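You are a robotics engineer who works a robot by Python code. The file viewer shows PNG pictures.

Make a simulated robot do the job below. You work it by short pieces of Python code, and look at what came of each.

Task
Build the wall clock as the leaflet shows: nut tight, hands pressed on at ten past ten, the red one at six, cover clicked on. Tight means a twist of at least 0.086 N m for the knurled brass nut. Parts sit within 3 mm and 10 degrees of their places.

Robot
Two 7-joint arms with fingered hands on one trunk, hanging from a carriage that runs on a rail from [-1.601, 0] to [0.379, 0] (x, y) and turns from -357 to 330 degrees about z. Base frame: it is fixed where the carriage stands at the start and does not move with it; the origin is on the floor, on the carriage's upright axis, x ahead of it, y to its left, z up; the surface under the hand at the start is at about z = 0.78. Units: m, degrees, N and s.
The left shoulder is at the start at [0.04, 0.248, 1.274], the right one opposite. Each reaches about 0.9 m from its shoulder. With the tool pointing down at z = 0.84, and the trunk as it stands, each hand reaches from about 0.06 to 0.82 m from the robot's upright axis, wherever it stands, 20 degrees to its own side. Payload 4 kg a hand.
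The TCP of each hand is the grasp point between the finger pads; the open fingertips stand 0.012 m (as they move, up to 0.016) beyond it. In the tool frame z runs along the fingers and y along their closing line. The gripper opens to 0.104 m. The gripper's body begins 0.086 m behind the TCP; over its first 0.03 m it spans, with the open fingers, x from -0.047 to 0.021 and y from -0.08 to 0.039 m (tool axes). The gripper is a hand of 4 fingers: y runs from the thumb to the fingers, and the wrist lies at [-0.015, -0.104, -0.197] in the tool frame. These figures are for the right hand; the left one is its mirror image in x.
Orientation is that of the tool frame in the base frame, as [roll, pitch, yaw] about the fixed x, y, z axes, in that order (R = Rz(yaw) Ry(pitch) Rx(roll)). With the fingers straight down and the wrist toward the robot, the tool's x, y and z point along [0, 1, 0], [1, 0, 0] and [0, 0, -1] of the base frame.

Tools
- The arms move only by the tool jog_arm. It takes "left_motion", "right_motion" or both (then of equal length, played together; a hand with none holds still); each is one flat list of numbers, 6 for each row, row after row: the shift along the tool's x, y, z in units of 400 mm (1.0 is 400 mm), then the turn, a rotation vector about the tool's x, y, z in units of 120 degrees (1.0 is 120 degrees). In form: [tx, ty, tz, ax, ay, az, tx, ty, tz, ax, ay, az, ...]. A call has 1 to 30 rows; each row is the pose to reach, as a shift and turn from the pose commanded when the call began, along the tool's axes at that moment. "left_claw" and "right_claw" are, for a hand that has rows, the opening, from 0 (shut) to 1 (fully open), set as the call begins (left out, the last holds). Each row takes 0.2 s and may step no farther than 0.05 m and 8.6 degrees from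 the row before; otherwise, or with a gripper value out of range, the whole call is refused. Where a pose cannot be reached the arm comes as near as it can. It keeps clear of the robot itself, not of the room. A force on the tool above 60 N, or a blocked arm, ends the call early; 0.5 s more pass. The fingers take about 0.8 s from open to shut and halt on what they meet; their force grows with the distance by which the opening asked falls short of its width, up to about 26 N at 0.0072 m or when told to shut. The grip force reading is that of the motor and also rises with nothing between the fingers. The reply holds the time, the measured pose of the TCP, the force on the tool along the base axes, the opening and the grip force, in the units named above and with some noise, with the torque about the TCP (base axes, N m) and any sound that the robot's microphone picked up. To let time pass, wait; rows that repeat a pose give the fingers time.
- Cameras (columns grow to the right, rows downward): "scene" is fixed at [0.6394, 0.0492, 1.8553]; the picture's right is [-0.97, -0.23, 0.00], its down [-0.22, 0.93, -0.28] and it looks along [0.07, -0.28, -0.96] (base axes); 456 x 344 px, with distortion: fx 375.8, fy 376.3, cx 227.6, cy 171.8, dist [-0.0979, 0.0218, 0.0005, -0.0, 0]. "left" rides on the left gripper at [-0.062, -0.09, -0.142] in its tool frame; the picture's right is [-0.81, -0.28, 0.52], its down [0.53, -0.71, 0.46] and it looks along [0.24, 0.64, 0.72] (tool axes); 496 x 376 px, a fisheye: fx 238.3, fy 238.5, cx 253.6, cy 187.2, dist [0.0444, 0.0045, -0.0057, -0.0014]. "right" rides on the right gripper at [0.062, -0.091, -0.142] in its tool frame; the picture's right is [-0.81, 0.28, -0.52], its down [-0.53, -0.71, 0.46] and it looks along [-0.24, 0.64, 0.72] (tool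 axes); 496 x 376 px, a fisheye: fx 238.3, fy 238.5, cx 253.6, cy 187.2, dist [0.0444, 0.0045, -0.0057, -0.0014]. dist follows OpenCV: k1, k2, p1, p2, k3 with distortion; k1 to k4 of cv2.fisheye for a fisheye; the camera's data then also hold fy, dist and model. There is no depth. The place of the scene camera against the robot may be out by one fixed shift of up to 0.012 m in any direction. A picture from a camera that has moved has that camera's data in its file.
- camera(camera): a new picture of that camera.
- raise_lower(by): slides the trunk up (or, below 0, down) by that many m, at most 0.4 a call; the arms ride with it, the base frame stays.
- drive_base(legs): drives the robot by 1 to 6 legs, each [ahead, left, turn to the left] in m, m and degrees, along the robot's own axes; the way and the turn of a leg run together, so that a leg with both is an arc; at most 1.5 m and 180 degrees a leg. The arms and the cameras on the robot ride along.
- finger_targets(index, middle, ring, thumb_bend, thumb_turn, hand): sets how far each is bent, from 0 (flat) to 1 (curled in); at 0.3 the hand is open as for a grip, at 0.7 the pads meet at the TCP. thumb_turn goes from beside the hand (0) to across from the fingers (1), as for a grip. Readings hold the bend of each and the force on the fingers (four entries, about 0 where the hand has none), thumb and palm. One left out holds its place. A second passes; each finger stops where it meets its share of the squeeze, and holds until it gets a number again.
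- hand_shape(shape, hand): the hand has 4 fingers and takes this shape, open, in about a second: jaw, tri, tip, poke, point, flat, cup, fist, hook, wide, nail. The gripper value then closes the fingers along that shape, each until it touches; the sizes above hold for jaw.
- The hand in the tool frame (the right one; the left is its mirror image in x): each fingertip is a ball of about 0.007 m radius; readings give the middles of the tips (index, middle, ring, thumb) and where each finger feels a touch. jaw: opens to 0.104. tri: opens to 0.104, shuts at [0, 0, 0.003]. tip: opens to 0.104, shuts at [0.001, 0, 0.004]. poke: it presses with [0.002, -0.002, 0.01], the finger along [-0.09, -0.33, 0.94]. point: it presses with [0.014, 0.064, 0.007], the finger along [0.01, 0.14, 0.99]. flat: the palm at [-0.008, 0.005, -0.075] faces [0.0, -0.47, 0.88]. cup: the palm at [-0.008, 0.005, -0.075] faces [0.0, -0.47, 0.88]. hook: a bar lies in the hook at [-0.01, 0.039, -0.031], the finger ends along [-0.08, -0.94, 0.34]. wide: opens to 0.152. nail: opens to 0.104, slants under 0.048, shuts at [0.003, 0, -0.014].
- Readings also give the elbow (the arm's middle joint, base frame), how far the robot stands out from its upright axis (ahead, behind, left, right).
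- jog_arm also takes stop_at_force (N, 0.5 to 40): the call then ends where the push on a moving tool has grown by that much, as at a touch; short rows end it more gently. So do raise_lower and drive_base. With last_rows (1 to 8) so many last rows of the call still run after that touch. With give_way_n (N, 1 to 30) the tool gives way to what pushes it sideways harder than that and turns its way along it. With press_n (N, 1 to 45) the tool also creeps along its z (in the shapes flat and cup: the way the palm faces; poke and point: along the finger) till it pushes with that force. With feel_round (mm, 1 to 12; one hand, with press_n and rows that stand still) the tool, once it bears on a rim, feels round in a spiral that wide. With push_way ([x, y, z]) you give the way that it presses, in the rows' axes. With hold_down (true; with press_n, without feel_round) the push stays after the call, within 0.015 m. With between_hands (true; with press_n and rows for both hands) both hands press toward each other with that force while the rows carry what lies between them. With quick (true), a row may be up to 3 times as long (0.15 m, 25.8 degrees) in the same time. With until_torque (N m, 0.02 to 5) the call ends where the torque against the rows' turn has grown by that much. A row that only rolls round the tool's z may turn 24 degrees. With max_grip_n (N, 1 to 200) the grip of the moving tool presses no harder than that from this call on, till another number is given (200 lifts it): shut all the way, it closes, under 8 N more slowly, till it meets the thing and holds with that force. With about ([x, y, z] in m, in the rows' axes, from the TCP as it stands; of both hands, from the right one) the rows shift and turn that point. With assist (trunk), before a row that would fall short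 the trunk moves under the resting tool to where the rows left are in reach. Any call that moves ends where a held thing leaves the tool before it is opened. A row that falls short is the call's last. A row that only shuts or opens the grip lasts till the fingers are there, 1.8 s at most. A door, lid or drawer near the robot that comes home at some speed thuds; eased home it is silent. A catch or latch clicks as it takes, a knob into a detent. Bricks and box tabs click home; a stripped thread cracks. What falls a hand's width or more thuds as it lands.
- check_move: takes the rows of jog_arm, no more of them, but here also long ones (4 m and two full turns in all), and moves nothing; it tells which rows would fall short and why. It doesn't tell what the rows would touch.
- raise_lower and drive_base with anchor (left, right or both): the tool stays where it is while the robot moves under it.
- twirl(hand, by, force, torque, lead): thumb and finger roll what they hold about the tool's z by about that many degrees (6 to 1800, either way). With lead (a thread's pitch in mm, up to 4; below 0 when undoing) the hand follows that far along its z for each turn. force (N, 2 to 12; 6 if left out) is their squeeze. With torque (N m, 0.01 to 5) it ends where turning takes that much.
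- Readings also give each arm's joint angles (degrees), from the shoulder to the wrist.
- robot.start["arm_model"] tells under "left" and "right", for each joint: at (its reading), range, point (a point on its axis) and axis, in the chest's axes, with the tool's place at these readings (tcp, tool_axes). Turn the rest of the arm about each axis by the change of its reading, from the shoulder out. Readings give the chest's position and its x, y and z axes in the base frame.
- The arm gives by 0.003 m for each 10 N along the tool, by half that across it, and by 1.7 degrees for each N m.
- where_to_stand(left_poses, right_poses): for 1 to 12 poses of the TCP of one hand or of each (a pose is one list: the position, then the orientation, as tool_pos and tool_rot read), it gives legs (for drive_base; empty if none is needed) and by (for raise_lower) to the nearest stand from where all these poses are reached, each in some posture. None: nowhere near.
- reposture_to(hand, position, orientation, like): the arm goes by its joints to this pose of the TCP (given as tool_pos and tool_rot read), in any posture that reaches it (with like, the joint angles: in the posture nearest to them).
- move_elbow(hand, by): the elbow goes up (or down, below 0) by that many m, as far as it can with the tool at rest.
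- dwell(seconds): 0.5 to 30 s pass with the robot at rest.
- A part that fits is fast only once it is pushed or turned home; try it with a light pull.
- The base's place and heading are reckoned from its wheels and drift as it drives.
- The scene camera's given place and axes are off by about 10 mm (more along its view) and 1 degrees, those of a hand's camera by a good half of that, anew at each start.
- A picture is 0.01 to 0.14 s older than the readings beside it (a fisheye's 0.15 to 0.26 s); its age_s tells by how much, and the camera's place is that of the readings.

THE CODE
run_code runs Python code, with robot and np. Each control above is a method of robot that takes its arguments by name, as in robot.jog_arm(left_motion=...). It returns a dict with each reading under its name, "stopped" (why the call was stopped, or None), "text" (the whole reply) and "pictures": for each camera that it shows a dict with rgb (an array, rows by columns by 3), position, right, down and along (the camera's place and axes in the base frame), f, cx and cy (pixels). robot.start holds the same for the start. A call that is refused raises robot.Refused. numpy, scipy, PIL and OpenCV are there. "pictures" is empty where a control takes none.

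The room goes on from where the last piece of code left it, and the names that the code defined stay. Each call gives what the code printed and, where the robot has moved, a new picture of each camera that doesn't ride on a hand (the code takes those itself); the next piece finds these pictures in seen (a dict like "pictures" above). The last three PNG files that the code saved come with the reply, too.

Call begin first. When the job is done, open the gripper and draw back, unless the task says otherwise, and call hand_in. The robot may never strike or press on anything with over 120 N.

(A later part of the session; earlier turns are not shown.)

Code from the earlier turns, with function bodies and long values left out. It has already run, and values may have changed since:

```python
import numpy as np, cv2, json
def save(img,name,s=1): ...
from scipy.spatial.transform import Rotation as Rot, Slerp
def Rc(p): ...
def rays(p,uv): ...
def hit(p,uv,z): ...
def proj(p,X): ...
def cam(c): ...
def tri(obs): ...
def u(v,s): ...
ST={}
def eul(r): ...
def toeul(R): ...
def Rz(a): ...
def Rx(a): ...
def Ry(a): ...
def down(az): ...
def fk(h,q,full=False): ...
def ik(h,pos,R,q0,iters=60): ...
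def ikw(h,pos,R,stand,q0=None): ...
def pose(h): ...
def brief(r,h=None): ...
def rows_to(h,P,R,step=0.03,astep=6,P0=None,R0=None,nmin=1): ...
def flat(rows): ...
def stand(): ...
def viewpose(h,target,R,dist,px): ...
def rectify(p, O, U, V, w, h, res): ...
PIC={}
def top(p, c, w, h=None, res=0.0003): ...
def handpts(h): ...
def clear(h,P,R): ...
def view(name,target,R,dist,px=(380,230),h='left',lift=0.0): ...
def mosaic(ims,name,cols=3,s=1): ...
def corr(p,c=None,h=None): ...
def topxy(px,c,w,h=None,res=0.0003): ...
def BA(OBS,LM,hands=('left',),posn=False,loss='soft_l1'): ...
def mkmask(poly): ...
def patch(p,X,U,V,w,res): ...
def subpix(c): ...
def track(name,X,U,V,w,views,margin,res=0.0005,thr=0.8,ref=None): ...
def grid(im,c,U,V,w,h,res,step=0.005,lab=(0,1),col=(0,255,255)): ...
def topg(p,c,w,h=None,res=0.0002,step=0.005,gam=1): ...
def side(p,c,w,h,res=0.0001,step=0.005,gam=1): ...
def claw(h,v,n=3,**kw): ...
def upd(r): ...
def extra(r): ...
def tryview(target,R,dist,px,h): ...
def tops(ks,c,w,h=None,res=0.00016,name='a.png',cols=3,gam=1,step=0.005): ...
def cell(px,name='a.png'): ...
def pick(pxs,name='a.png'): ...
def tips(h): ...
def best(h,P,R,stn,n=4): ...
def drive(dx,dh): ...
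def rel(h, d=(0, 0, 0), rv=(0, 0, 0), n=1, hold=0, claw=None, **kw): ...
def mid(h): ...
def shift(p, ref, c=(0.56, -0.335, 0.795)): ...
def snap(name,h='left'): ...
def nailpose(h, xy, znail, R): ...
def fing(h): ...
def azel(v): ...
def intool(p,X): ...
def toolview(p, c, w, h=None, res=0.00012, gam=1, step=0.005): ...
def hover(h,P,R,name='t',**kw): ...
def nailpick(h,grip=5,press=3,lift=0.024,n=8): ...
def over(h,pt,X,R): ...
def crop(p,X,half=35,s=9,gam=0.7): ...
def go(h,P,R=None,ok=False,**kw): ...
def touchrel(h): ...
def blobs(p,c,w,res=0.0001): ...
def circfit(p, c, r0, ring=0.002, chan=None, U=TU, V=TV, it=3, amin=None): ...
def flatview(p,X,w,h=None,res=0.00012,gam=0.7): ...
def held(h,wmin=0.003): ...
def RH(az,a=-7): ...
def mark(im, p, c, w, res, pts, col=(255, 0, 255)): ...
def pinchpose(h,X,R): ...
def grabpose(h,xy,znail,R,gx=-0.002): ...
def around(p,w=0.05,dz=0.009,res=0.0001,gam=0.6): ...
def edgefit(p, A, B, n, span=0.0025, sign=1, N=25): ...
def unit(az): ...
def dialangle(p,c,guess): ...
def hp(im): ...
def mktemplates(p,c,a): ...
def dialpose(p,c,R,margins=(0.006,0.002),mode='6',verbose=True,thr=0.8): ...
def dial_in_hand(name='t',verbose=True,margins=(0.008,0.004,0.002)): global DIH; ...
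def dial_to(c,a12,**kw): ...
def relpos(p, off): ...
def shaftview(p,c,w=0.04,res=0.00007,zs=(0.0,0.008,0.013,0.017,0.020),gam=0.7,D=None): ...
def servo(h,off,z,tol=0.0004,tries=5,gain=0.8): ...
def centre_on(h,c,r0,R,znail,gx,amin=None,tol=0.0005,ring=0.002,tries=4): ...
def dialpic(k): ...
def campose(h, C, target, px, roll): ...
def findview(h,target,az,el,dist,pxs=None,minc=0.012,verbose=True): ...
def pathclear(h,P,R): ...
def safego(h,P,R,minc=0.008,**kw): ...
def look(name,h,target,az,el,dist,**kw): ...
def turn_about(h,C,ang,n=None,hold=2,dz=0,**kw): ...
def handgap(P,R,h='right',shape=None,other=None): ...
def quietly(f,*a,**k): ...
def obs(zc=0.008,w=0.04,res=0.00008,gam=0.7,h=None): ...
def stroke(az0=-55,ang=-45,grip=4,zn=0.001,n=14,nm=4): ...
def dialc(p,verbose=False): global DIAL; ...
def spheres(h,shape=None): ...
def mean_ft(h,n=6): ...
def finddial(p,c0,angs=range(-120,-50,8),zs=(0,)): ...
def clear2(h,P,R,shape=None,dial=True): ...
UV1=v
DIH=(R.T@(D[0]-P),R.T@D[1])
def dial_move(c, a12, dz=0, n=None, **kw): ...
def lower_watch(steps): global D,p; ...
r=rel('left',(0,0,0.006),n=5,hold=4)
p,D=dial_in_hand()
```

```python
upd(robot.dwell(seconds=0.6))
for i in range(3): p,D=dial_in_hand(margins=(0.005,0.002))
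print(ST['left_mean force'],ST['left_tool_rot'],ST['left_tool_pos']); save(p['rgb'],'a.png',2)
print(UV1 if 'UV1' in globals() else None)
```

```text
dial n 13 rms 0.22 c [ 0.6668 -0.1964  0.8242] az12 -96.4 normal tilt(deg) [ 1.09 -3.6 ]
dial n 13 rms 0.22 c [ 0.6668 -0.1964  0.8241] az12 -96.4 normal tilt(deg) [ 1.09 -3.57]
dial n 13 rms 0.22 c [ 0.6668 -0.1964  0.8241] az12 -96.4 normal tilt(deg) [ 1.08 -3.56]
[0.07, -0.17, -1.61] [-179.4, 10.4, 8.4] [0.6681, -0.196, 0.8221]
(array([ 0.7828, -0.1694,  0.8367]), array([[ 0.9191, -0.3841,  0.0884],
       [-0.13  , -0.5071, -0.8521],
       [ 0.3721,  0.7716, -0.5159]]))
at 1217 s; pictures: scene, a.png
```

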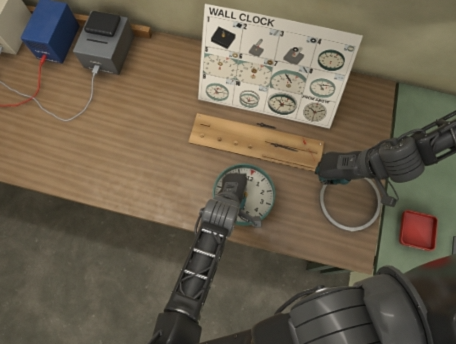

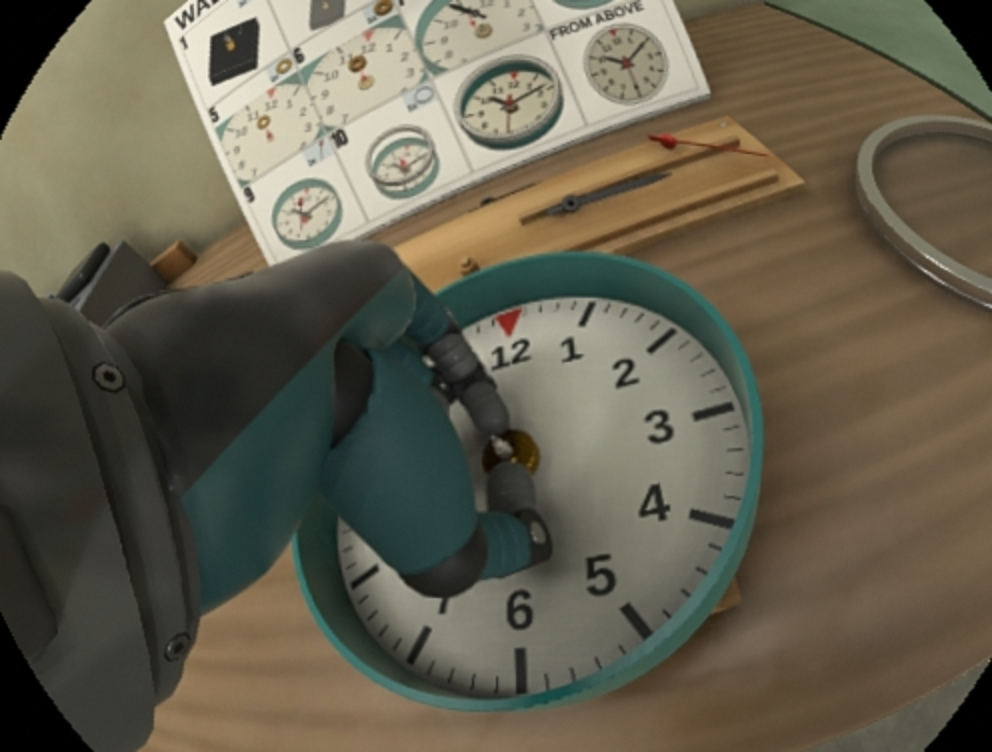

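```python
DCEN=np.array([0.667,-0.196,0.824])
T=np.array([0.668,-0.1955,0.80]); out=[]
import time; t0=time.time()
for az in (105,120,135,150):
  for dist in (0.18,0.22,0.26):
    for zc in (0.805,0.815):
      C=T+dist*unit(az); C[2]=zc
      for px in [(100,300),(160,330),(250,340),(60,190),(100,80),(350,330),(430,190),(400,300)]:
        for roll in range(-180,180,30):
            P,R=campose('right',C,T,px,roll); c=clear2('right',P,R)
            if min(c)<0.012: continue
            g=handgap(P,R)
            if g<0.035: continue
            out.append((az,dist,zc,px,roll,P,R,c,g))
print(len(out),time.time()-t0)
res=[]
for o in out:
    if time.time()-t0>100: print('cut'); break
    q,e,m,el=ikw('right',o[5],o[6],stand(),ST['right_joint angles'])
    if e<0.002 and m>8: res.append((o,m,q,el,np.degrees(Rot.from_matrix(o[6]@pose('right')[1].T).magnitude())))
res.sort(key=lambda a:a[0][1]+a[4]/2000)
for o,m,q,el,ang in res[:25]: print(o[:5],o[5].round(3),o[7],o[8],round(m),np.round(q),el.round(2),round(ang))
```

```text
170 1.8640873432159424
(150, 0.18, 0.815, (100, 80), -60) [ 0.547 -0.278  0.854] (0.013, 0.039, 0.189) 0.099 16 [  9.  -7. -84.  54. -93. -80.  90.] [ 0.15 -0.17  1.06] 77
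(150, 0.18, 0.815, (60, 190), -90) [ 0.591 -0.233  0.917] (0.013, 0.037, 0.257) 0.05 17 [  15.   -6.  -94.   51. -111.  -80.   95.] [ 0.16 -0.19  1.07] 89
(150, 0.18, 0.815, (100, 80), -90) [ 0.573 -0.245  0.913] (0.013, 0.048, 0.247) 0.039 13 [  10.  -10.  -89.   51. -104.  -82.   65.] [ 0.17 -0.16  1.07] 91
(150, 0.22, 0.815, (100, 80), -60) [ 0.512 -0.258  0.856] (0.013, 0.062, 0.208) 0.113 21 [  4.  -2. -83.  61. -97. -81.  89.] [ 0.11 -0.16  1.05] 77
(150, 0.22, 0.815, (60, 190), -90) [ 0.555 -0.212  0.919] (0.013, 0.056, 0.276) 0.056 22 [  12.   -1.  -94.   59. -114.  -82.   92.] [ 0.13 -0.19  1.06] 90
(150, 0.22, 0.815, (100, 80), -90) [ 0.537 -0.224  0.915] (0.013, 0.07, 0.266) 0.06 18 [   6.   -5.  -88.   58. -108.  -84.   63.] [ 0.13 -0.16  1.06] 91
(150, 0.22, 0.815, (100, 300), -180) [ 0.65  -0.071  0.868] (0.012, 0.026, 0.327) 0.047 18 [  19.   -5. -103.   63. -107.  -32.   40.] [ 0.16 -0.21  1.07] 107
(135, 0.26, 0.815, (250, 340), 30) [ 0.65  -0.078  0.842] (0.037, 0.018, 0.35) 0.047 16 [  16.   -7. -100.   58. -106.  -40.   96.] [ 0.16 -0.19  1.07] 63
(135, 0.26, 0.805, (250, 340), 30) [ 0.649 -0.078  0.838] (0.031, 0.019, 0.348) 0.051 15 [  16.   -8. -101.   55. -109.  -43.   98.] [ 0.17 -0.19  1.07] 65
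(150, 0.26, 0.815, (250, 340), 30) [ 0.62  -0.087  0.842] (0.013, 0.018, 0.32) 0.053 24 [  27.    1. -109.   67. -113.  -35.  111.] [ 0.15 -0.26  1.08] 68
(150, 0.26, 0.815, (100, 80), -60) [ 0.477 -0.238  0.857] (0.013, 0.087, 0.226) 0.135 26 [   0.    3.  -82.   67. -101.  -83.   88.] [ 0.08 -0.15  1.05] 78
(135, 0.26, 0.815, (160, 330), 30) [ 0.635 -0.082  0.885] (0.037, 0.03, 0.368) 0.037 16 [  13.   -7. -101.   59. -110.  -53.   77.] [ 0.16 -0.18  1.06] 79
(135, 0.26, 0.805, (160, 330), 30) [ 0.633 -0.08   0.881] (0.032, 0.029, 0.367) 0.043 15 [  13.   -8. -102.   56. -112.  -55.   79.] [ 0.16 -0.17  1.07] 81
(135, 0.26, 0.815, (160, 330), 0) [ 0.656 -0.058  0.847] (0.037, 0.035, 0.372) 0.068 11 [  8. -12. -95.  56. -95. -37.  37.] [ 0.17 -0.14  1.07] 85
(135, 0.26, 0.815, (100, 80), -60) [ 0.473 -0.187  0.857] (0.036, 0.087, 0.271) 0.114 10 [  -6.  -13.  -77.   49. -105.  -97.   90.] [ 0.14 -0.08  1.07] 86
(135, 0.26, 0.805, (160, 330), 0) [ 0.655 -0.057  0.842] (0.032, 0.036, 0.371) 0.069 10 [  8. -13. -96.  52. -99. -39.  41.] [ 0.18 -0.14  1.07] 87
(150, 0.26, 0.815, (60, 190), -90) [ 0.519 -0.191  0.92 ] (0.013, 0.079, 0.295) 0.073 27 [   9.    4.  -95.   64. -117.  -84.   90.] [ 0.09 -0.19  1.05] 90
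(150, 0.26, 0.815, (100, 80), -90) [ 0.501 -0.203  0.916] (0.013, 0.091, 0.284) 0.08 23 [   3.   -0.  -89.   64. -112.  -86.   62.] [ 0.1  -0.15  1.05] 92
(135, 0.26, 0.815, (100, 300), -150) [ 0.624 -0.075  0.91 ] (0.037, 0.057, 0.387) 0.041 14 [  11.   -9. -102.   57. -113.  -60.   62.] [ 0.16 -0.16  1.06] 92
(150, 0.26, 0.815, (160, 330), 0) [ 0.621 -0.066  0.847] (0.013, 0.035, 0.344) 0.07 24 [ 16.   1. -99.  70. -99. -25.  44.] [ 0.13 -0.21  1.06] 92
(135, 0.26, 0.805, (100, 300), -150) [ 0.621 -0.072  0.906] (0.032, 0.055, 0.385) 0.046 13 [  10.  -10. -103.   53. -116.  -63.   64.] [ 0.16 -0.15  1.07] 94
(135, 0.26, 0.815, (60, 190), -90) [ 0.526 -0.153  0.92 ] (0.037, 0.079, 0.329) 0.05 12 [   1.  -11.  -90.   47. -118.  -95.   85.] [ 0.15 -0.11  1.06] 94
(135, 0.26, 0.815, (60, 190), -60) [ 0.491 -0.184  0.87 ] (0.031, 0.081, 0.278) 0.118 9 [  -3.  -14.  -82.   39. -112. -102.  120.] [ 0.15 -0.09  1.07] 94
(150, 0.26, 0.815, (100, 300), -150) [ 0.594 -0.091  0.91 ] (0.013, 0.057, 0.344) 0.037 26 [  21.    3. -107.   71. -117.  -52.   72.] [ 0.12 -0.24  1.07] 95
(135, 0.26, 0.805, (60, 190), -90) [ 0.523 -0.15   0.915] (0.032, 0.078, 0.328) 0.055 9 [   1.  -14.  -91.   41. -119.  -99.   88.] [ 0.16 -0.1   1.07] 96
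at 1217 s; pictures: none, as the robot has not moved
```

```python
dial_to((0.6675,-0.1955,0.8250),-97.0,step=0.002,astep=1); upd(robot.dwell(seconds=0.6)); p,D=dial_in_hand(); print(ST['left_mean force'],ST['left_grip_width'],ST['left_tool_rot'],ST['left_touch'])
print(DIH[0])
```

```text
dial n 14 rms 0.26 c [ 0.6684 -0.1956  0.8249] az12 -96.7 normal tilt(deg) [-0.46 -0.58]
[-0.19, 0.05, -1.89] 0.013 [177.0, 10.0, 7.4] [[-0.0006, 0.0097, -0.0073], None, None, [-0.0021, -0.0115, -0.0066]]
[-0.0011  0.0002 -0.0016]
at 1219 s; pictures: scene
```

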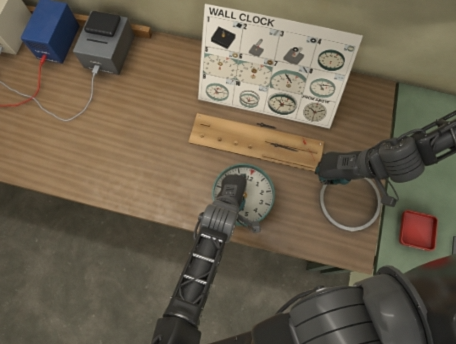

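```python
dial_move((0.6672,-0.1956),-97.0); p,D=dial_in_hand()
lower_watch([(0,0,-0.0015)]*5)
```

```text
dial n 13 rms 0.26 c [ 0.6671 -0.1949  0.8256] az12 -98.9 normal tilt(deg) [-0.32  1.7 ]
dial n 14 rms 0.20 c [ 0.668  -0.1944  0.8246] az12 -99.5 normal tilt(deg) [-0.38  2.01]
     F [0.02, -0.24, -1.47] 0.0125
dial n 14 rms 0.15 c [ 0.6666 -0.1945  0.8224] az12 -96.9 normal tilt(deg) [-0.34  1.78]
     F [0.35, -0.23, -1.25] 0.0126
dial n 13 rms 0.26 c [ 0.6663 -0.1958  0.8203] az12 -96.4 normal tilt(deg) [3.8  1.44]
     F [0.49, -1.23, -0.25] 0.0124
at 1226 s; pictures: scene
```

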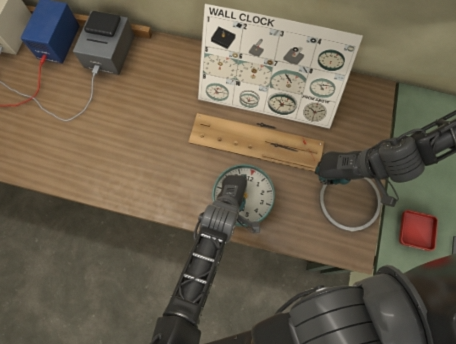

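```python
for i in range(3):
    r=rel('left',(0.0009,-0.0003,0),n=3,hold=4); p,D=dial_in_hand(margins=(0.005,0.002)); print('     F',r['left_mean force'],r['left_grip_width'])
    if abs(np.degrees(D[1][0,2]))<1.5 or r['left_mean force'][0]<-1: break
```

```text
dial n 13 rms 0.28 c [ 0.6662 -0.196   0.8201] az12 -95.7 normal tilt(deg) [3.81 1.  ]
     F [0.46, -0.46, -0.73] 0.0124
dial n 13 rms 0.27 c [ 0.667  -0.1944  0.82  ] az12 -95.5 normal tilt(deg) [5.75 1.91]
     F [-0.09, -0.22, -1.14] 0.0126
dial n 14 rms 0.24 c [ 0.6685 -0.1951  0.8201] az12 -96.2 normal tilt(deg) [4.76 2.33]
     F [0.08, 0.23, -1.83] 0.0129
at 1230 s; pictures: scene
```

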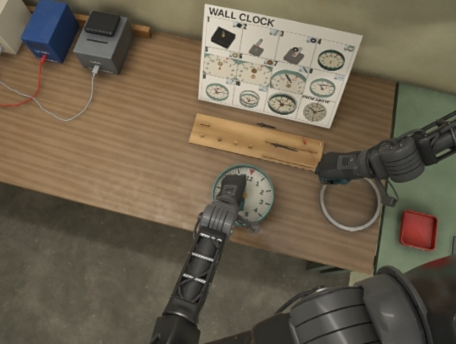

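```python
r=dial_to((0.6683,-0.1953,0.8205),-96.3,step=0.001,astep=0.5); upd(robot.dwell(seconds=0.6)); p,D=dial_in_hand(); print(ST['left_mean force'],ST['left_grip_width'],ST['left_tool_rot'],ST['left_touch'])
```

```text
dial n 13 rms 0.29 c [ 0.6679 -0.1952  0.8208] az12 -96.6 normal tilt(deg) [5.73 2.94]
[0.12, -0.1, -0.89] 0.0129 [178.5, 5.3, 7.4] [[-0.0025, 0.009, -0.0071], None, None, [-0.0036, -0.0128, -0.0073]]
at 1233 s; pictures: scene
```

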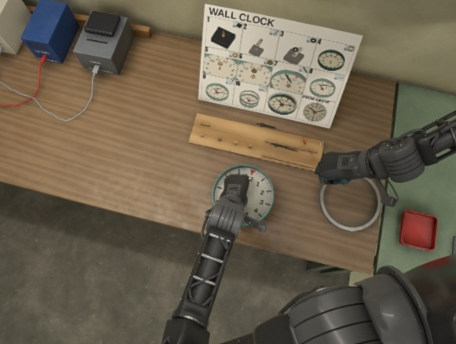

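```python
DCEN=np.array([0.668,-0.195,0.825])
T=np.array([0.668,-0.1955,0.80]); res=[]
for az in (130,135,140,145):
  for dist in (0.21,0.23,0.25):
      C=T+dist*unit(az); C[2]=0.815
      for px in [(100,80),(130,100),(70,130),(160,70)]:
        for roll in (-45,-60,-75):
            P,R=campose('right',C,T,px,roll); c=clear2('right',P,R)
            if min(c)<0.014: continue
            g=handgap(P,R)
            if g<0.05: continue
            q,e,m,el=ikw('right',P,R,stand(),ST['right_joint angles'])
            if e<0.002 and m>8: res.append((az,dist,px,roll,P,R,c,g,m,q,el))
res.sort(key=lambda a:a[1]-a[8]/1000)
for o in res[:15]: print(o[:4],o[4].round(3),o[6],o[7],round(o[8]),np.round(o[9]),o[10].round(2),'wrist',(o[4]+o[5]@[-0.015,-0.104,-0.197]).round(3))
```

```text
(135, 0.21, (130, 100), -45) [ 0.527 -0.227  0.827] (0.015, 0.031, 0.221) 0.084 10 [  2. -13. -81.  47. -91. -86.  96.] [ 0.17 -0.12  1.07] wrist [ 0.442 -0.025  0.869]
(135, 0.21, (160, 70), -45) [ 0.522 -0.228  0.815] (0.015, 0.026, 0.214) 0.085 9 [  3. -14. -81.  49. -84. -85.  86.] [ 0.17 -0.12  1.07] wrist [ 0.453 -0.026  0.882]
(140, 0.23, (130, 100), -45) [ 0.515 -0.226  0.828] (0.015, 0.042, 0.222) 0.097 16 [  2.  -7. -82.  56. -93. -82.  95.] [ 0.13 -0.13  1.06] wrist [ 0.413 -0.032  0.868]
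(140, 0.23, (160, 70), -45) [ 0.51  -0.228  0.816] (0.015, 0.037, 0.215) 0.097 16 [  2.  -7. -81.  58. -86. -81.  84.] [ 0.13 -0.13  1.06] wrist [ 0.423 -0.032  0.881]
(140, 0.23, (130, 100), -60) [ 0.523 -0.22   0.859] (0.015, 0.042, 0.242) 0.07 15 [  2.  -8. -83.  55. -98. -84.  80.] [ 0.14 -0.13  1.06] wrist [ 0.422 -0.022  0.877]
(140, 0.23, (100, 80), -45) [ 0.489 -0.228  0.82 ] (0.014, 0.07, 0.217) 0.119 15 [ -1.  -8. -78.  53. -94. -88. 103.] [ 0.13 -0.11  1.06] wrist [ 0.41  -0.023  0.861]
(140, 0.23, (70, 130), -60) [ 0.503 -0.222  0.863] (0.015, 0.07, 0.243) 0.099 14 [  -0.   -9.  -81.   49. -106.  -93.  104.] [ 0.14 -0.12  1.06] wrist [ 0.405 -0.021  0.849]
(140, 0.23, (70, 130), -75) [ 0.516 -0.208  0.894] (0.015, 0.068, 0.269) 0.071 14 [   1.   -9.  -84.   50. -110.  -93.   88.] [ 0.14 -0.12  1.06] wrist [ 0.411 -0.015  0.858]
(140, 0.23, (100, 80), -60) [ 0.496 -0.224  0.856] (0.015, 0.068, 0.238) 0.091 13 [  -1.  -10.  -79.   53. -101.  -91.   89.] [ 0.14 -0.11  1.06] wrist [ 0.418 -0.015  0.868]
(140, 0.23, (160, 70), -60) [ 0.516 -0.224  0.848] (0.015, 0.035, 0.235) 0.071 13 [  1. -10. -82.  56. -92. -84.  71.] [ 0.14 -0.12  1.06] wrist [ 0.434 -0.02   0.888]
(140, 0.23, (100, 80), -75) [ 0.509 -0.212  0.889] (0.015, 0.07, 0.264) 0.064 12 [  -0.  -11.  -82.   51. -106.  -92.   75.] [ 0.15 -0.11  1.06] wrist [ 0.427 -0.005  0.872]
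(135, 0.23, (130, 100), -45) [ 0.513 -0.213  0.828] (0.021, 0.042, 0.234) 0.089 11 [ -0. -12. -81.  50. -94. -87.  96.] [ 0.15 -0.11  1.06] wrist [ 0.428 -0.011  0.868]
(135, 0.23, (160, 70), -45) [ 0.508 -0.214  0.816] (0.021, 0.037, 0.226) 0.09 11 [ -0. -12. -80.  52. -87. -86.  86.] [ 0.15 -0.11  1.07] wrist [ 0.438 -0.012  0.881]
(135, 0.23, (130, 100), -60) [ 0.522 -0.208  0.859] (0.022, 0.042, 0.254) 0.062 10 [  0. -13. -82.  49. -98. -89.  81.] [ 0.16 -0.11  1.07] wrist [ 0.438 -0.001  0.877]
(135, 0.23, (100, 80), -45) [ 0.487 -0.213  0.82 ] (0.021, 0.07, 0.23) 0.111 9 [ -3. -14. -77.  46. -94. -93. 105.] [ 0.16 -0.09  1.07] wrist [ 0.426 -0.002  0.861]
at 1233 s; pictures: none, as the robot has not moved
```

```python
C=T+0.23*unit(140); C[2]=0.815
RV1=campose('right',C,T,(100,80),-60); P,R=RV1
print(pathclear('right',P+[0,0,0.09],R))
go('right',P+[0,0,0.09],R,quiet=True); print(ST['right_joint angles'],ST['right_elbow'])
go('right',P+[0,0,0.02],R,quiet=True,step=0.015)
go('right',P,R,quiet=True,step=0.005,stop_at_force=4); upd(robot.dwell(seconds=0.6))
q=snap('rv1','right'); print(ST['right_mean force'],q['position'])
mosaic([cv2.resize(q['rgb'],None,fx=2,fy=2,interpolation=cv2.INTER_CUBIC)],'a.png',1)
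save(side(q,(0.668,-0.1955,0.802),0.2,0.07,res=0.00016,step=0.01,gam=0.55),'b.png')
p,D=dial_in_hand(); print(ST['left_mean force'])
```

```text
[0.104 0.117 0.261]
[18.7, -2.4, -104.7, 78.6, -73.9, -108.4, 72.3] [0.1486, -0.2144, 1.07]
CHECK: right hand would fall short: row 5 (row 5: the arm would meet the robot's body; short by 0.007 m and 0.0 degrees; the last pose is in reach with the trunk moved by -0.05 m; with assist the robot looks for a place from which the rows are in reach)
right fingertips at the last pose, as now bent (base frame): [[0.499, -0.228, 0.854], [0.485, -0.179, 0.879], [0.47, -0.175, 0.887], [0.493, -0.225, 0.849]]
Traceback (most recent call last):
  File "code130", line 7, in <module>
    go('right',P,R,quiet=True,step=0.005,stop_at_force=4); upd(robot.dwell(seconds=0.6))
    ~~^^^^^^^^^^^^^^^^^^^^^^^^^^^^^^^^^^^^^^^^^^^^^^^^^^^
  File "code45", line 4, in go
    r=_go(h,P,R,**kw)
  File "code6", line 12, in go
    print('CHECK:',t); raise RuntimeError('reach')
                       ^^^^^^^^^^^^^^^^^^^^^^^^^^^
RuntimeError: reach
at 1238 s; pictures: scene
```

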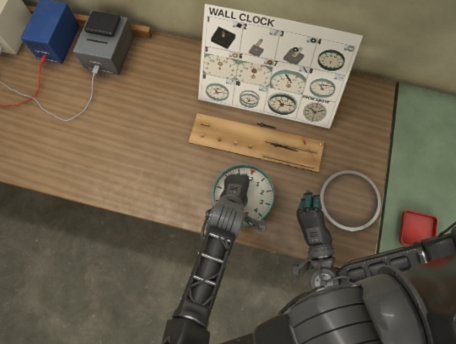

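```python
P,R=RV1
go('right',P+[0.004,-0.002,0.008],R,quiet=True,step=0.005,stop_at_force=4); upd(robot.dwell(seconds=0.6))
q=snap('rv1','right'); print(ST['right_mean force'],q['position'])
mosaic([cv2.resize(q['rgb'],None,fx=2,fy=2,interpolation=cv2.INTER_CUBIC)],'a.png',1)
save(side(q,(0.668,-0.1955,0.802),0.2,0.07,res=0.00016,step=0.01,gam=0.55),'b.png')
p,D=dial_in_hand(); print(ST['left_mean force'])
```

```text
CHECK: right hand would fall short: row 3 (row 3: the arm would meet the robot's body; short by 0.003 m and 0.0 degrees; the last pose is in reach with the trunk moved by -0.05 m; with assist the robot looks for a place from which the rows are in reach)
right fingertips at the last pose, as now bent (base frame): [[0.503, -0.231, 0.862], [0.489, -0.181, 0.887], [0.474, -0.177, 0.895], [0.497, -0.227, 0.857]]
Traceback (most recent call last):
  File "code131", line 3, in <module>
    go('right',P+[0.004,-0.002,0.008],R,quiet=True,step=0.005,stop_at_force=4); upd(robot.dwell(seconds=0.6))
    ~~^^^^^^^^^^^^^^^^^^^^^^^^^^^^^^^^^^^^^^^^^^^^^^^^^^^^^^^^^^^^^^^^^^^^^^^^
  File "code45", line 4, in go
    r=_go(h,P,R,**kw)
  File "code6", line 12, in go
    print('CHECK:',t); raise RuntimeError('reach')
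                       ^^^^^^^^^^^^^^^^^^^^^^^^^^^
RuntimeError: reach
at 1238 s; pictures: scene
```

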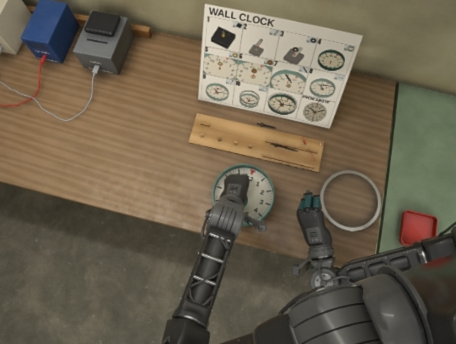

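```python
upd(robot.dwell(seconds=0.6))
q=snap('rv1','right'); print(ST['right_mean force'],q['position'])
mosaic([cv2.resize(q['rgb'],None,fx=2,fy=2,interpolation=cv2.INTER_CUBIC)],'a.png',1)
def avg(h,n=6):
    q=snap('t',h); q['rgb']=np.mean([q['rgb']]+[cam(h)['rgb'] for i in range(n-1)],0).round().astype(np.uint8); return q
q=avg('right')
save(side(q,(0.668,-0.1955,0.802),0.2,0.07,res=0.00016,step=0.01,gam=0.55),'b.png')
p,D=dial_in_hand(); print(ST['left_mean force'])
```

```text
[-0.12, -0.01, -0.19] [ 0.4822 -0.0495  0.8374]
dial n 13 rms 0.50 c [ 0.6678 -0.1962  0.8213] az12 -96.8 normal tilt(deg) [ 4.42 -0.05]
[0.2, 0.07, -2.03]
at 1239 s; pictures: scene, a.png, b.png
```

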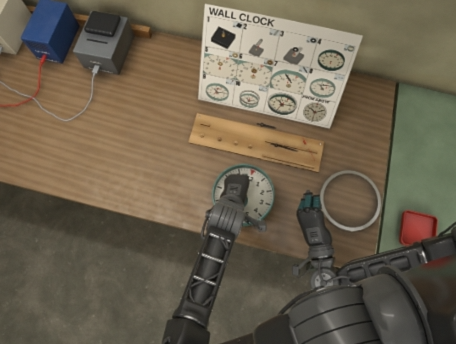

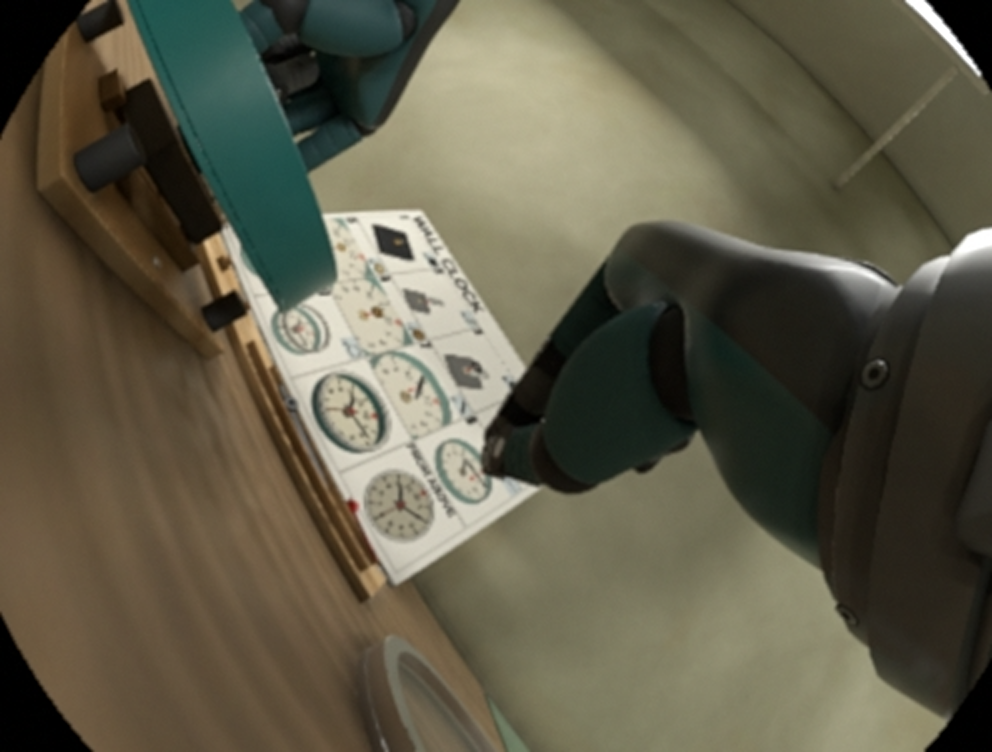

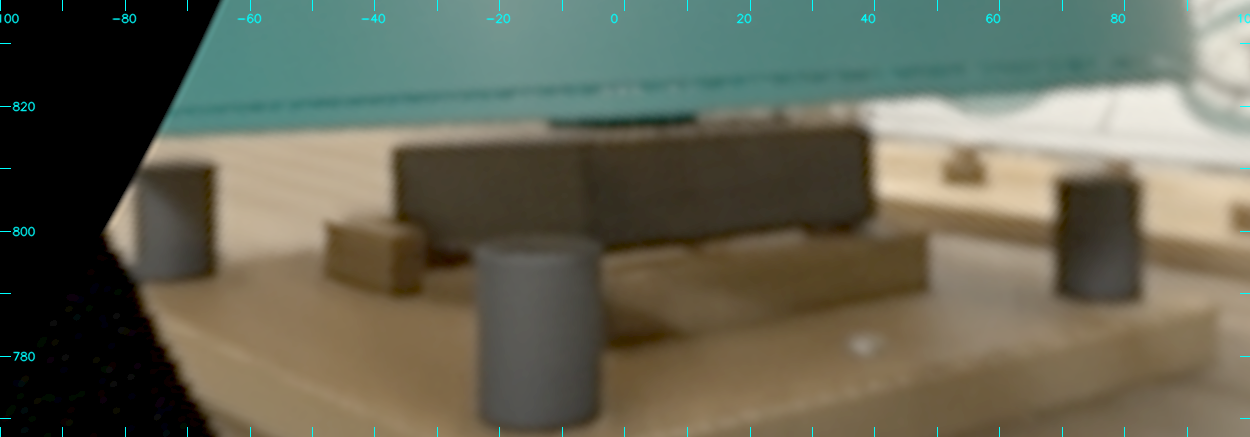

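```python
PIC['rv1']=q
print(list(PIC.keys()))
J=np.array([0.6687,-0.1955,0.80])
L=[]
for k,pp in PIC.items():
    try:
        uv=proj(pp,J)[0]; d=J-pp['position']
        if 20<uv[0]<476 and 20<uv[1]<356 and np.linalg.norm(d)<0.3: L.append((k,uv.round().tolist(),round(float(np.linalg.norm(d)),3),np.round(azel(-d)).tolist()))
    except Exception as e: pass
print(L)
```

```text
['s1', 's2', 's3', 's4', 's5', 's8', 'LF1', 'LF2', 'LF3', 'c0', 'c2', 'c4', 'c5', 'c6', 'c8', 'n0.6', 'n0.45', 'n0.3', 'n0.2', 'n0.1', 'n0.05', 'n0', 'd1', 'd2', 'd3', 'r0', 'rc0', 'rc1', 'rc2', 'rc3', 'rc4', 'rc5', 'rc6', 'rb1', 't', 'tip1', 'e1', 'e2', 'e3', 'touch', 'h1', 'h2', 'h3', 'h4', 'h5', 'h6', 'h7', 'h8', 'h9', 'h10', 'h11', 'h12', 'shut', 'lifted', 'h13', 'h14', 'h15', 'h16', 'h17', 'h18', 'h19', 'h20', 'h21', 'h22', 'k1', 'k3', 'k4', 'k5', 'k6', 'k7', 'k8', 'k9', 'k11', 'k12', 'k13', 'm1', 'm2', 'w1', 'm3', 'm4', 'lifted2', 'm6', 'm7', 'o', 'ta', 'tb', 'x1', 'x2', 'x3', 'u1', 'u2', 'rv1']
[('s2', [369.0, 238.0], 0.23, [100.0, 73.0, 0.0]), ('s3', [372.0, 222.0], 0.231, [146.0, 70.0, 0.0]), ('s4', [378.0, 249.0], 0.225, [49.0, 76.0, 0.0]), ('s5', [392.0, 247.0], 0.233, [-18.0, 76.0, 0.0]), ('c0', [369.0, 237.0], 0.236, [102.0, 72.0, 0.0]), ('c2', [341.0, 209.0], 0.277, [154.0, 27.0, 0.0]), ('c4', [351.0, 262.0], 0.259, [-101.0, 84.0, 0.0]), ('c5', [378.0, 212.0], 0.26, [132.0, 77.0, 0.0]), ('c6', [316.0, 198.0], 0.256, [90.0, 61.0, 0.0]), ('c8', [397.0, 181.0], 0.27, [118.0, 65.0, 0.0]), ('n0.6', [341.0, 330.0], 0.246, [-168.0, 77.0, 0.0]), ('n0.45', [341.0, 330.0], 0.246, [-168.0, 77.0, 0.0]), ('n0.3', [341.0, 330.0], 0.246, [-168.0, 77.0, 0.0]), ('n0.2', [341.0, 330.0], 0.246, [-168.0, 77.0, 0.0]), ('n0.1', [341.0, 330.0], 0.246, [-168.0, 77.0, 0.0]), ('n0.05', [341.0, 330.0], 0.246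, [-168.0, 77.0, 0.0]), ('n0', [341.0, 330.0], 0.246, [-168.0, 77.0, 0.0]), ('rc0', [120.0, 222.0], 0.248, [-155.0, 71.0, 0.0]), ('rc1', [119.0, 223.0], 0.252, [155.0, 71.0, 0.0]), ('rc2', [120.0, 226.0], 0.249, [-116.0, 71.0, 0.0]), ('rc3', [148.0, 242.0], 0.259, [8.0, 87.0, 0.0]), ('rc4', [141.0, 175.0], 0.27, [160.0, 40.0, 0.0]), ('rc5', [169.0, 196.0], 0.267, [-131.0, 59.0, 0.0]), ('rc6', [125.0, 194.0], 0.272, [121.0, 74.0, 0.0]), ('t', [269.0, 242.0], 0.193, [123.0, 58.0, 0.0]), ('e1', [384.0, 231.0], 0.231, [9.0, 72.0, 0.0]), ('e2', [387.0, 231.0], 0.233, [88.0, 72.0, 0.0]), ('e3', [243.0, 342.0], 0.259, [-132.0, 56.0, 0.0]), ('touch', [174.0, 149.0], 0.269, [-143.0, 25.0, 0.0]), ('h6', [188.0, 332.0], 0.257, [-135.0, 44.0, 0.0]), ('h7', [440.0, 329.0], 0.209, [-72.0, 79.0, 0.0]), ('h11', [183.0, 287.0], 0.291, [161.0, 41.0, 0.0]), ('h12', [235.0, 306.0], 0.236, [144.0, 54.0, 0.0]), ('h13', [305.0, 235.0], 0.197, [22.0, 62.0, 0.0]), ('h15', [260.0, 301.0], 0.228, [151.0, 59.0, 0.0]), ('h16', [233.0, 188.0], 0.26, [-175.0, 42.0, 0.0]), ('h18', [297.0, 234.0], 0.198, [12.0, 63.0, 0.0]), ('h19', [285.0, 218.0], 0.172, [12.0, 59.0, 0.0]), ('h20', [377.0, 231.0], 0.213, [14.0, 72.0, 0.0]), ('h21', [374.0, 231.0], 0.215, [96.0, 71.0, 0.0]), ('h22', [367.0, 202.0], 0.212, [48.0, 30.0, 0.0]), ('k1', [186.0, 340.0], 0.29, [-173.0, 43.0, 0.0]), ('k5', [128.0, 329.0], 0.219, [159.0, 37.0, 0.0]), ('k6', [273.0, 243.0], 0.201, [114.0, 61.0, 0.0]), ('k7', [375.0, 231.0], 0.213, [64.0, 72.0, 0.0]), ('m1', [377.0, 223.0], 0.258, [64.0, 70.0, 0.0]), ('m2', [375.0, 224.0], 0.261, [123.0, 70.0, 0.0]), ('m3', [379.0, 224.0], 0.219, [61.0, 70.0, 0.0]), ('m6', [378.0, 223.0], 0.22, [82.0, 70.0, 0.0]), ('m7', [394.0, 137.0], 0.201, [58.0, 32.0, 0.0]), ('o', [121.0, 79.0], 0.215, [-180.0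, 32.0, 0.0]), ('ta', [267.0, 235.0], 0.181, [118.0, 55.0, 0.0]), ('tb', [245.0, 182.0], 0.262, [-174.0, 35.0, 0.0]), ('x1', [280.0, 244.0], 0.202, [118.0, 59.0, 0.0]), ('x2', [253.0, 175.0], 0.262, [172.0, 40.0, 0.0]), ('x3', [353.0, 240.0], 0.287, [91.0, 71.0, 0.0]), ('u1', [374.0, 148.0], 0.215, [68.0, 5.0, 0.0]), ('u2', [346.0, 180.0], 0.266, [89.0, 4.0, 0.0]), ('rv1', [76.0, 83.0], 0.24, [142.0, 9.0, 0.0])]
at 1239 s; pictures: none, as the robot has not moved
```

```python
tops(['s2','s3','e1','e2'],(0.6687,-0.1955,0.799),0.14,res=0.0002,cols=2,gam=0.6,step=0.01)
```

```text
at 1239 s; pictures: a.png
```

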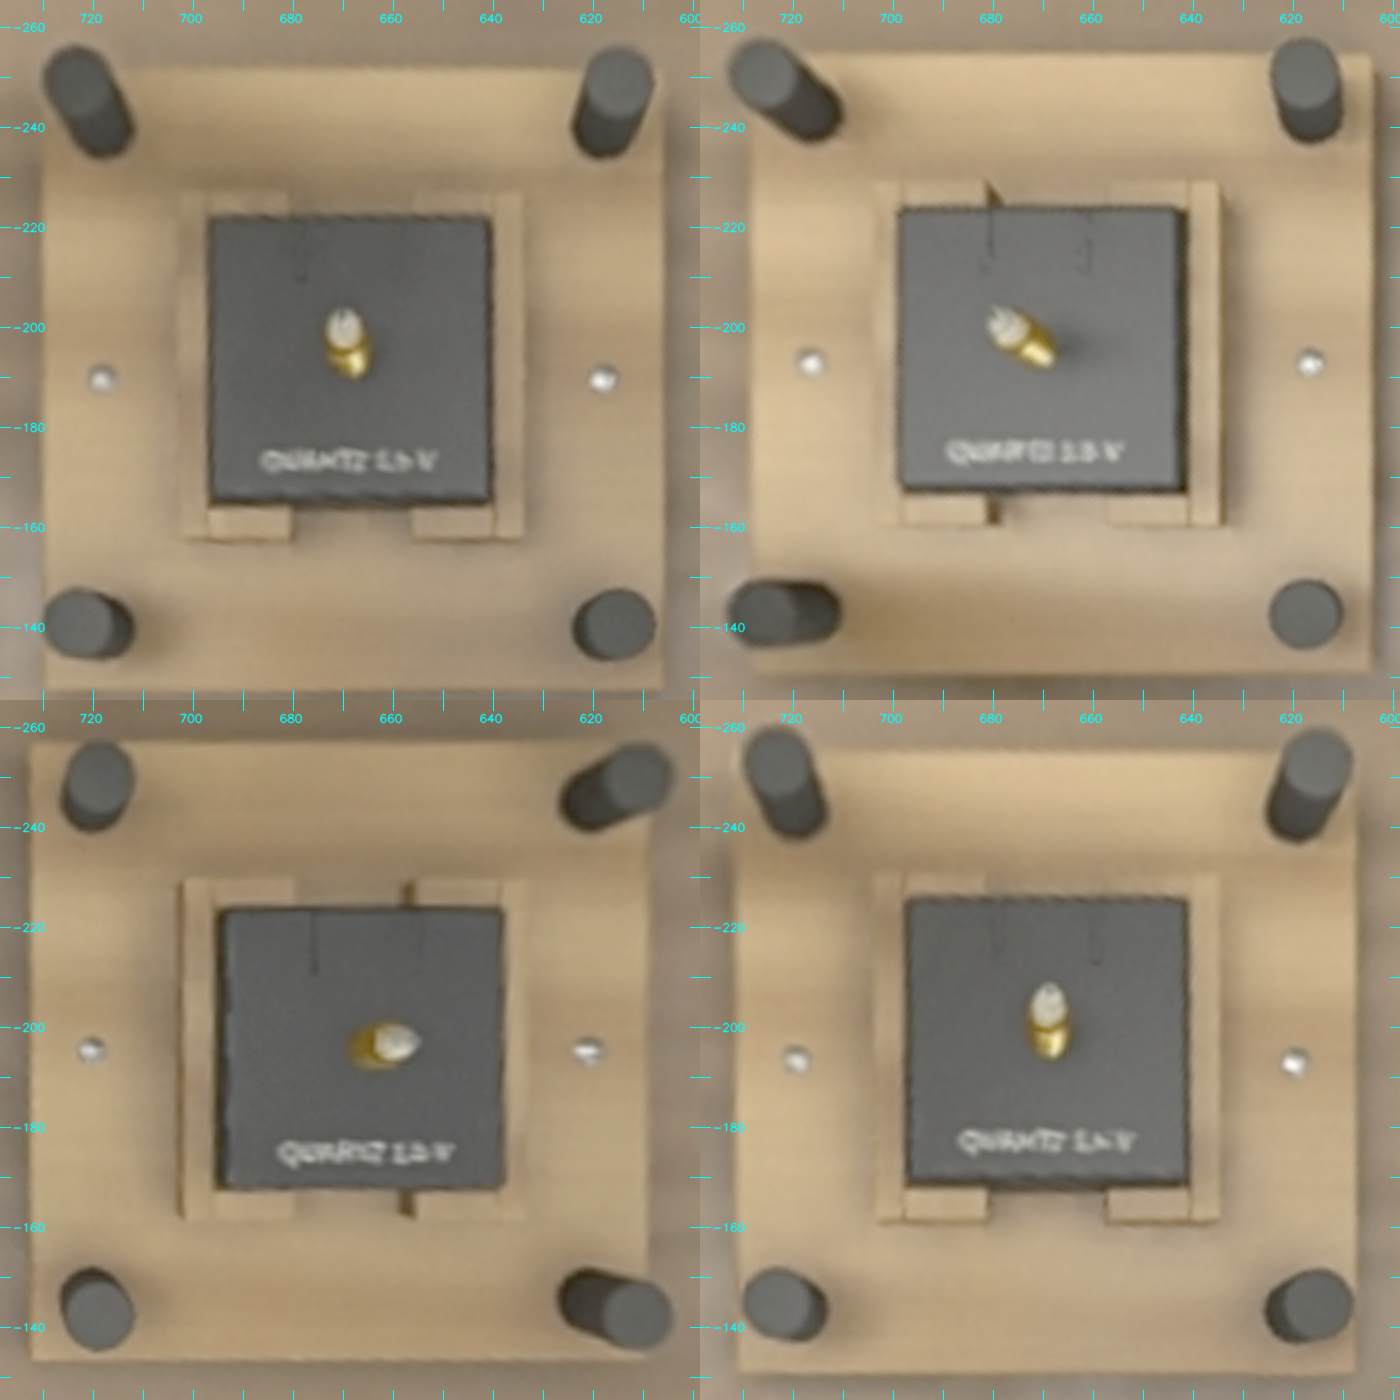

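```python
def und(name='b.png'):
    q=avg('right',4); im=side(q,(0.668,-0.1955,0.802),0.12,0.04,res=0.00012,step=0.01,gam=0.55); return im
ims=[]
r=rel('left',(0,0,-0.0005),(0,0,1.0),n=3,hold=3)
for i in range(5):
    r=rel('left',(0.0009,0,0),n=3,hold=4); p,D=dial_in_hand(margins=(0.005,0.002)); print('     F',r['left_mean force'],r['left_grip_width'])
    ims.append(und())
    if r['left_mean force'][0]<-0.7: break
mosaic(ims,'b.png',1)
```

```text
dial n 13 rms 0.35 c [ 0.6685 -0.1957  0.8211] az12 -95.7 normal tilt(deg) [6.41 0.56]
     F [-0.02, -0.46, -1.69] 0.0129
dial n 13 rms 0.31 c [ 0.6693 -0.1956  0.8199] az12 -95.7 normal tilt(deg) [5.36 1.08]
     F [0.0, -0.21, -1.78] 0.0128
dial n 14 rms 0.53 c [ 0.6699 -0.1951  0.8205] az12 -95.7 normal tilt(deg) [4.28 0.95]
     F [0.14, -0.19, -1.99] 0.0128
dial n 14 rms 0.58 c [ 0.6714 -0.1956  0.8198] az12 -95.7 normal tilt(deg) [4.43 1.02]
     F [-0.07, 0.01, -1.87] 0.0128
dial n 13 rms 0.34 c [ 0.6714 -0.1947  0.8194] az12 -95.6 normal tilt(deg) [5.92 1.4 ]
     F [-0.11, -0.37, -1.61] 0.0128
at 1248 s; pictures: scene, b.png
```

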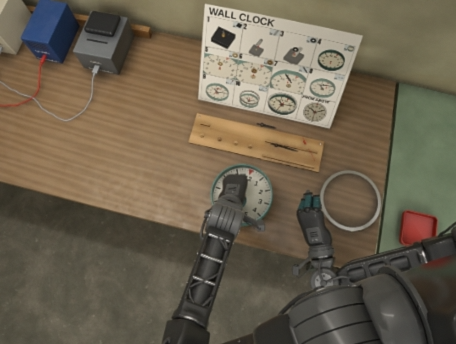

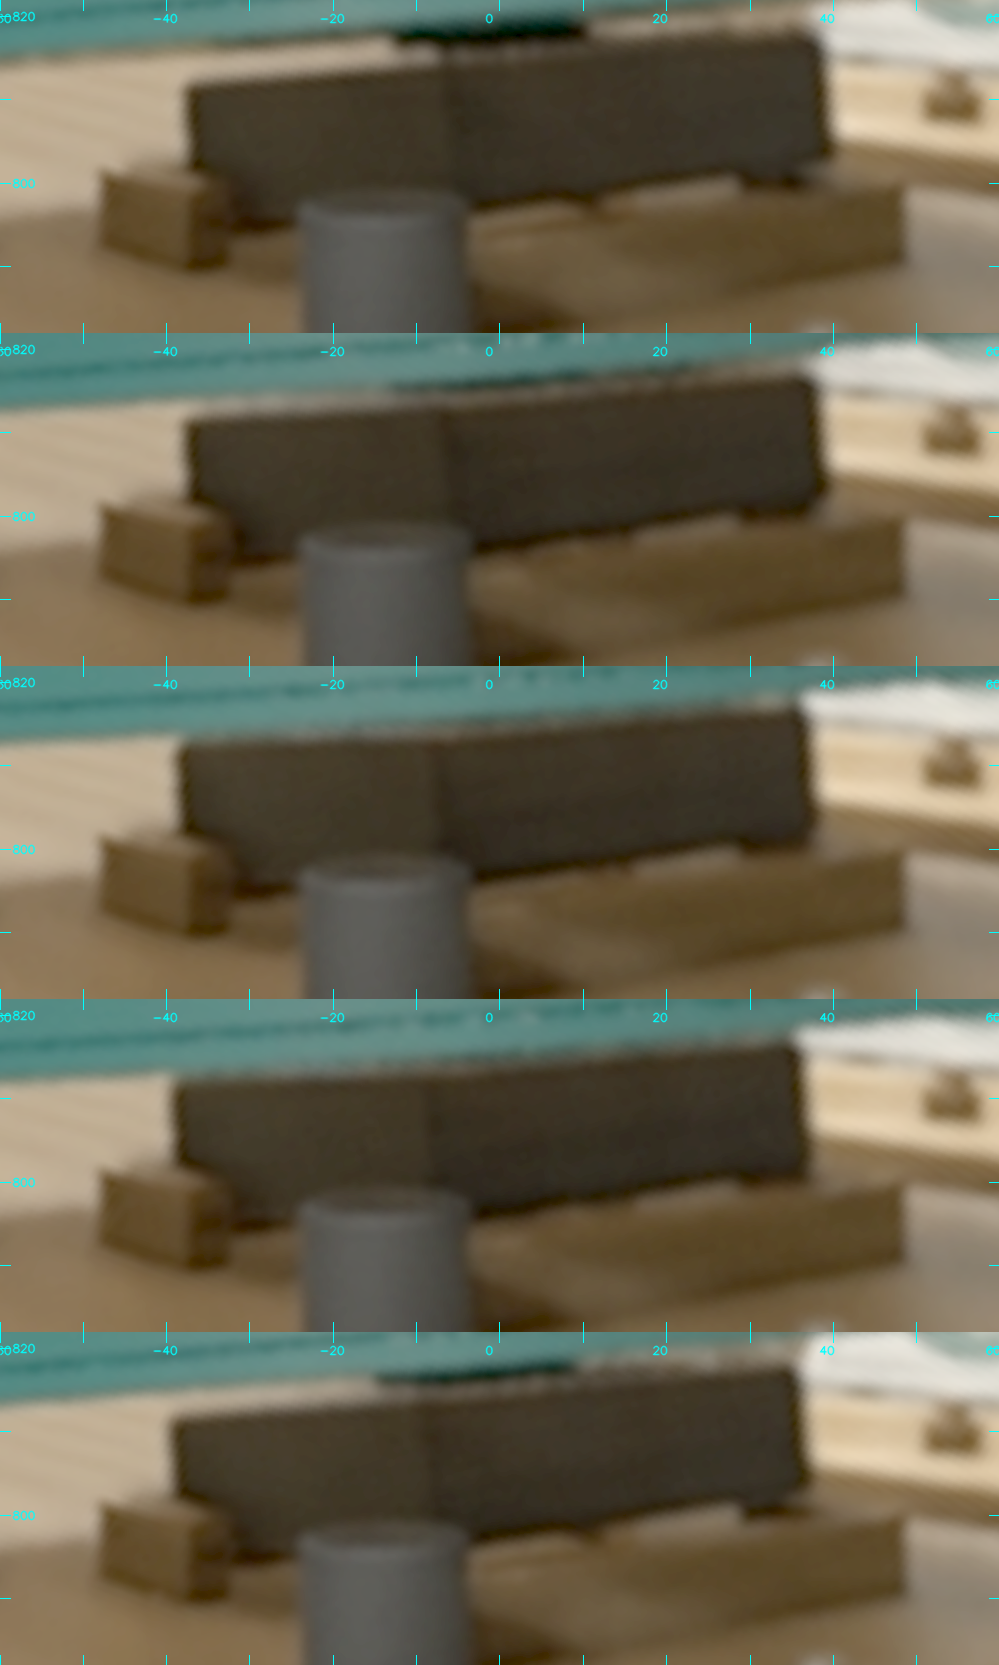

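```python
def rot_about(h,C,rv,d=(0,0,0),n=6,hold=4,**kw):
    P,R=pose(h); rows=[]; rv=np.array(rv,float)
    for i in range(n):
        t=(i+1)/n; Q=Rot.from_rotvec(np.radians(rv*t)).as_matrix(); dd=Q@(P-C)+C-P+np.array(d)*t; rows.append(np.r_[R.T@dd/0.4,R.T@rv*t/120])
    return upd(robot.jog_arm(**{h+'_motion':flat(rows+[rows[-1]]*hold)},**kw))
ims=[]
for i in range(3):
    r=rot_about('left',np.array([0.6692,-0.1955,0.7975]),(0.3,-1.7,0),d=(0,0,-0.0003),n=4); p,D=dial_in_hand(margins=(0.005,0.002)); print('     F',r['left_mean force'],r['left_grip_width'],r['left_tool_rot'])
    ims.append(und())
    if r['left_mean force'][2]>-0.8: break
mosaic(ims,'b.png',1)
```

```text
dial n 13 rms 0.35 c [ 0.672  -0.1954  0.8188] az12 -95.4 normal tilt(deg) [4.41 1.08]
     F [0.02, 0.12, -1.71] 0.0126 [178.7, 3.6, 8.3]
dial n 13 rms 0.37 c [ 0.6717 -0.1958  0.8191] az12 -95.2 normal tilt(deg) [3.71 1.09]
     F [-0.52, -0.36, -1.64] 0.0127 [178.8, 1.7, 8.3]
dial n 13 rms 0.30 c [ 0.6703 -0.1949  0.8193] az12 -94.2 normal tilt(deg) [1.79 3.07]
     F [0.07, 0.24, -1.88] 0.0127 [178.9, -0.1, 8.1]
at 1253 s; pictures: scene, b.png
```

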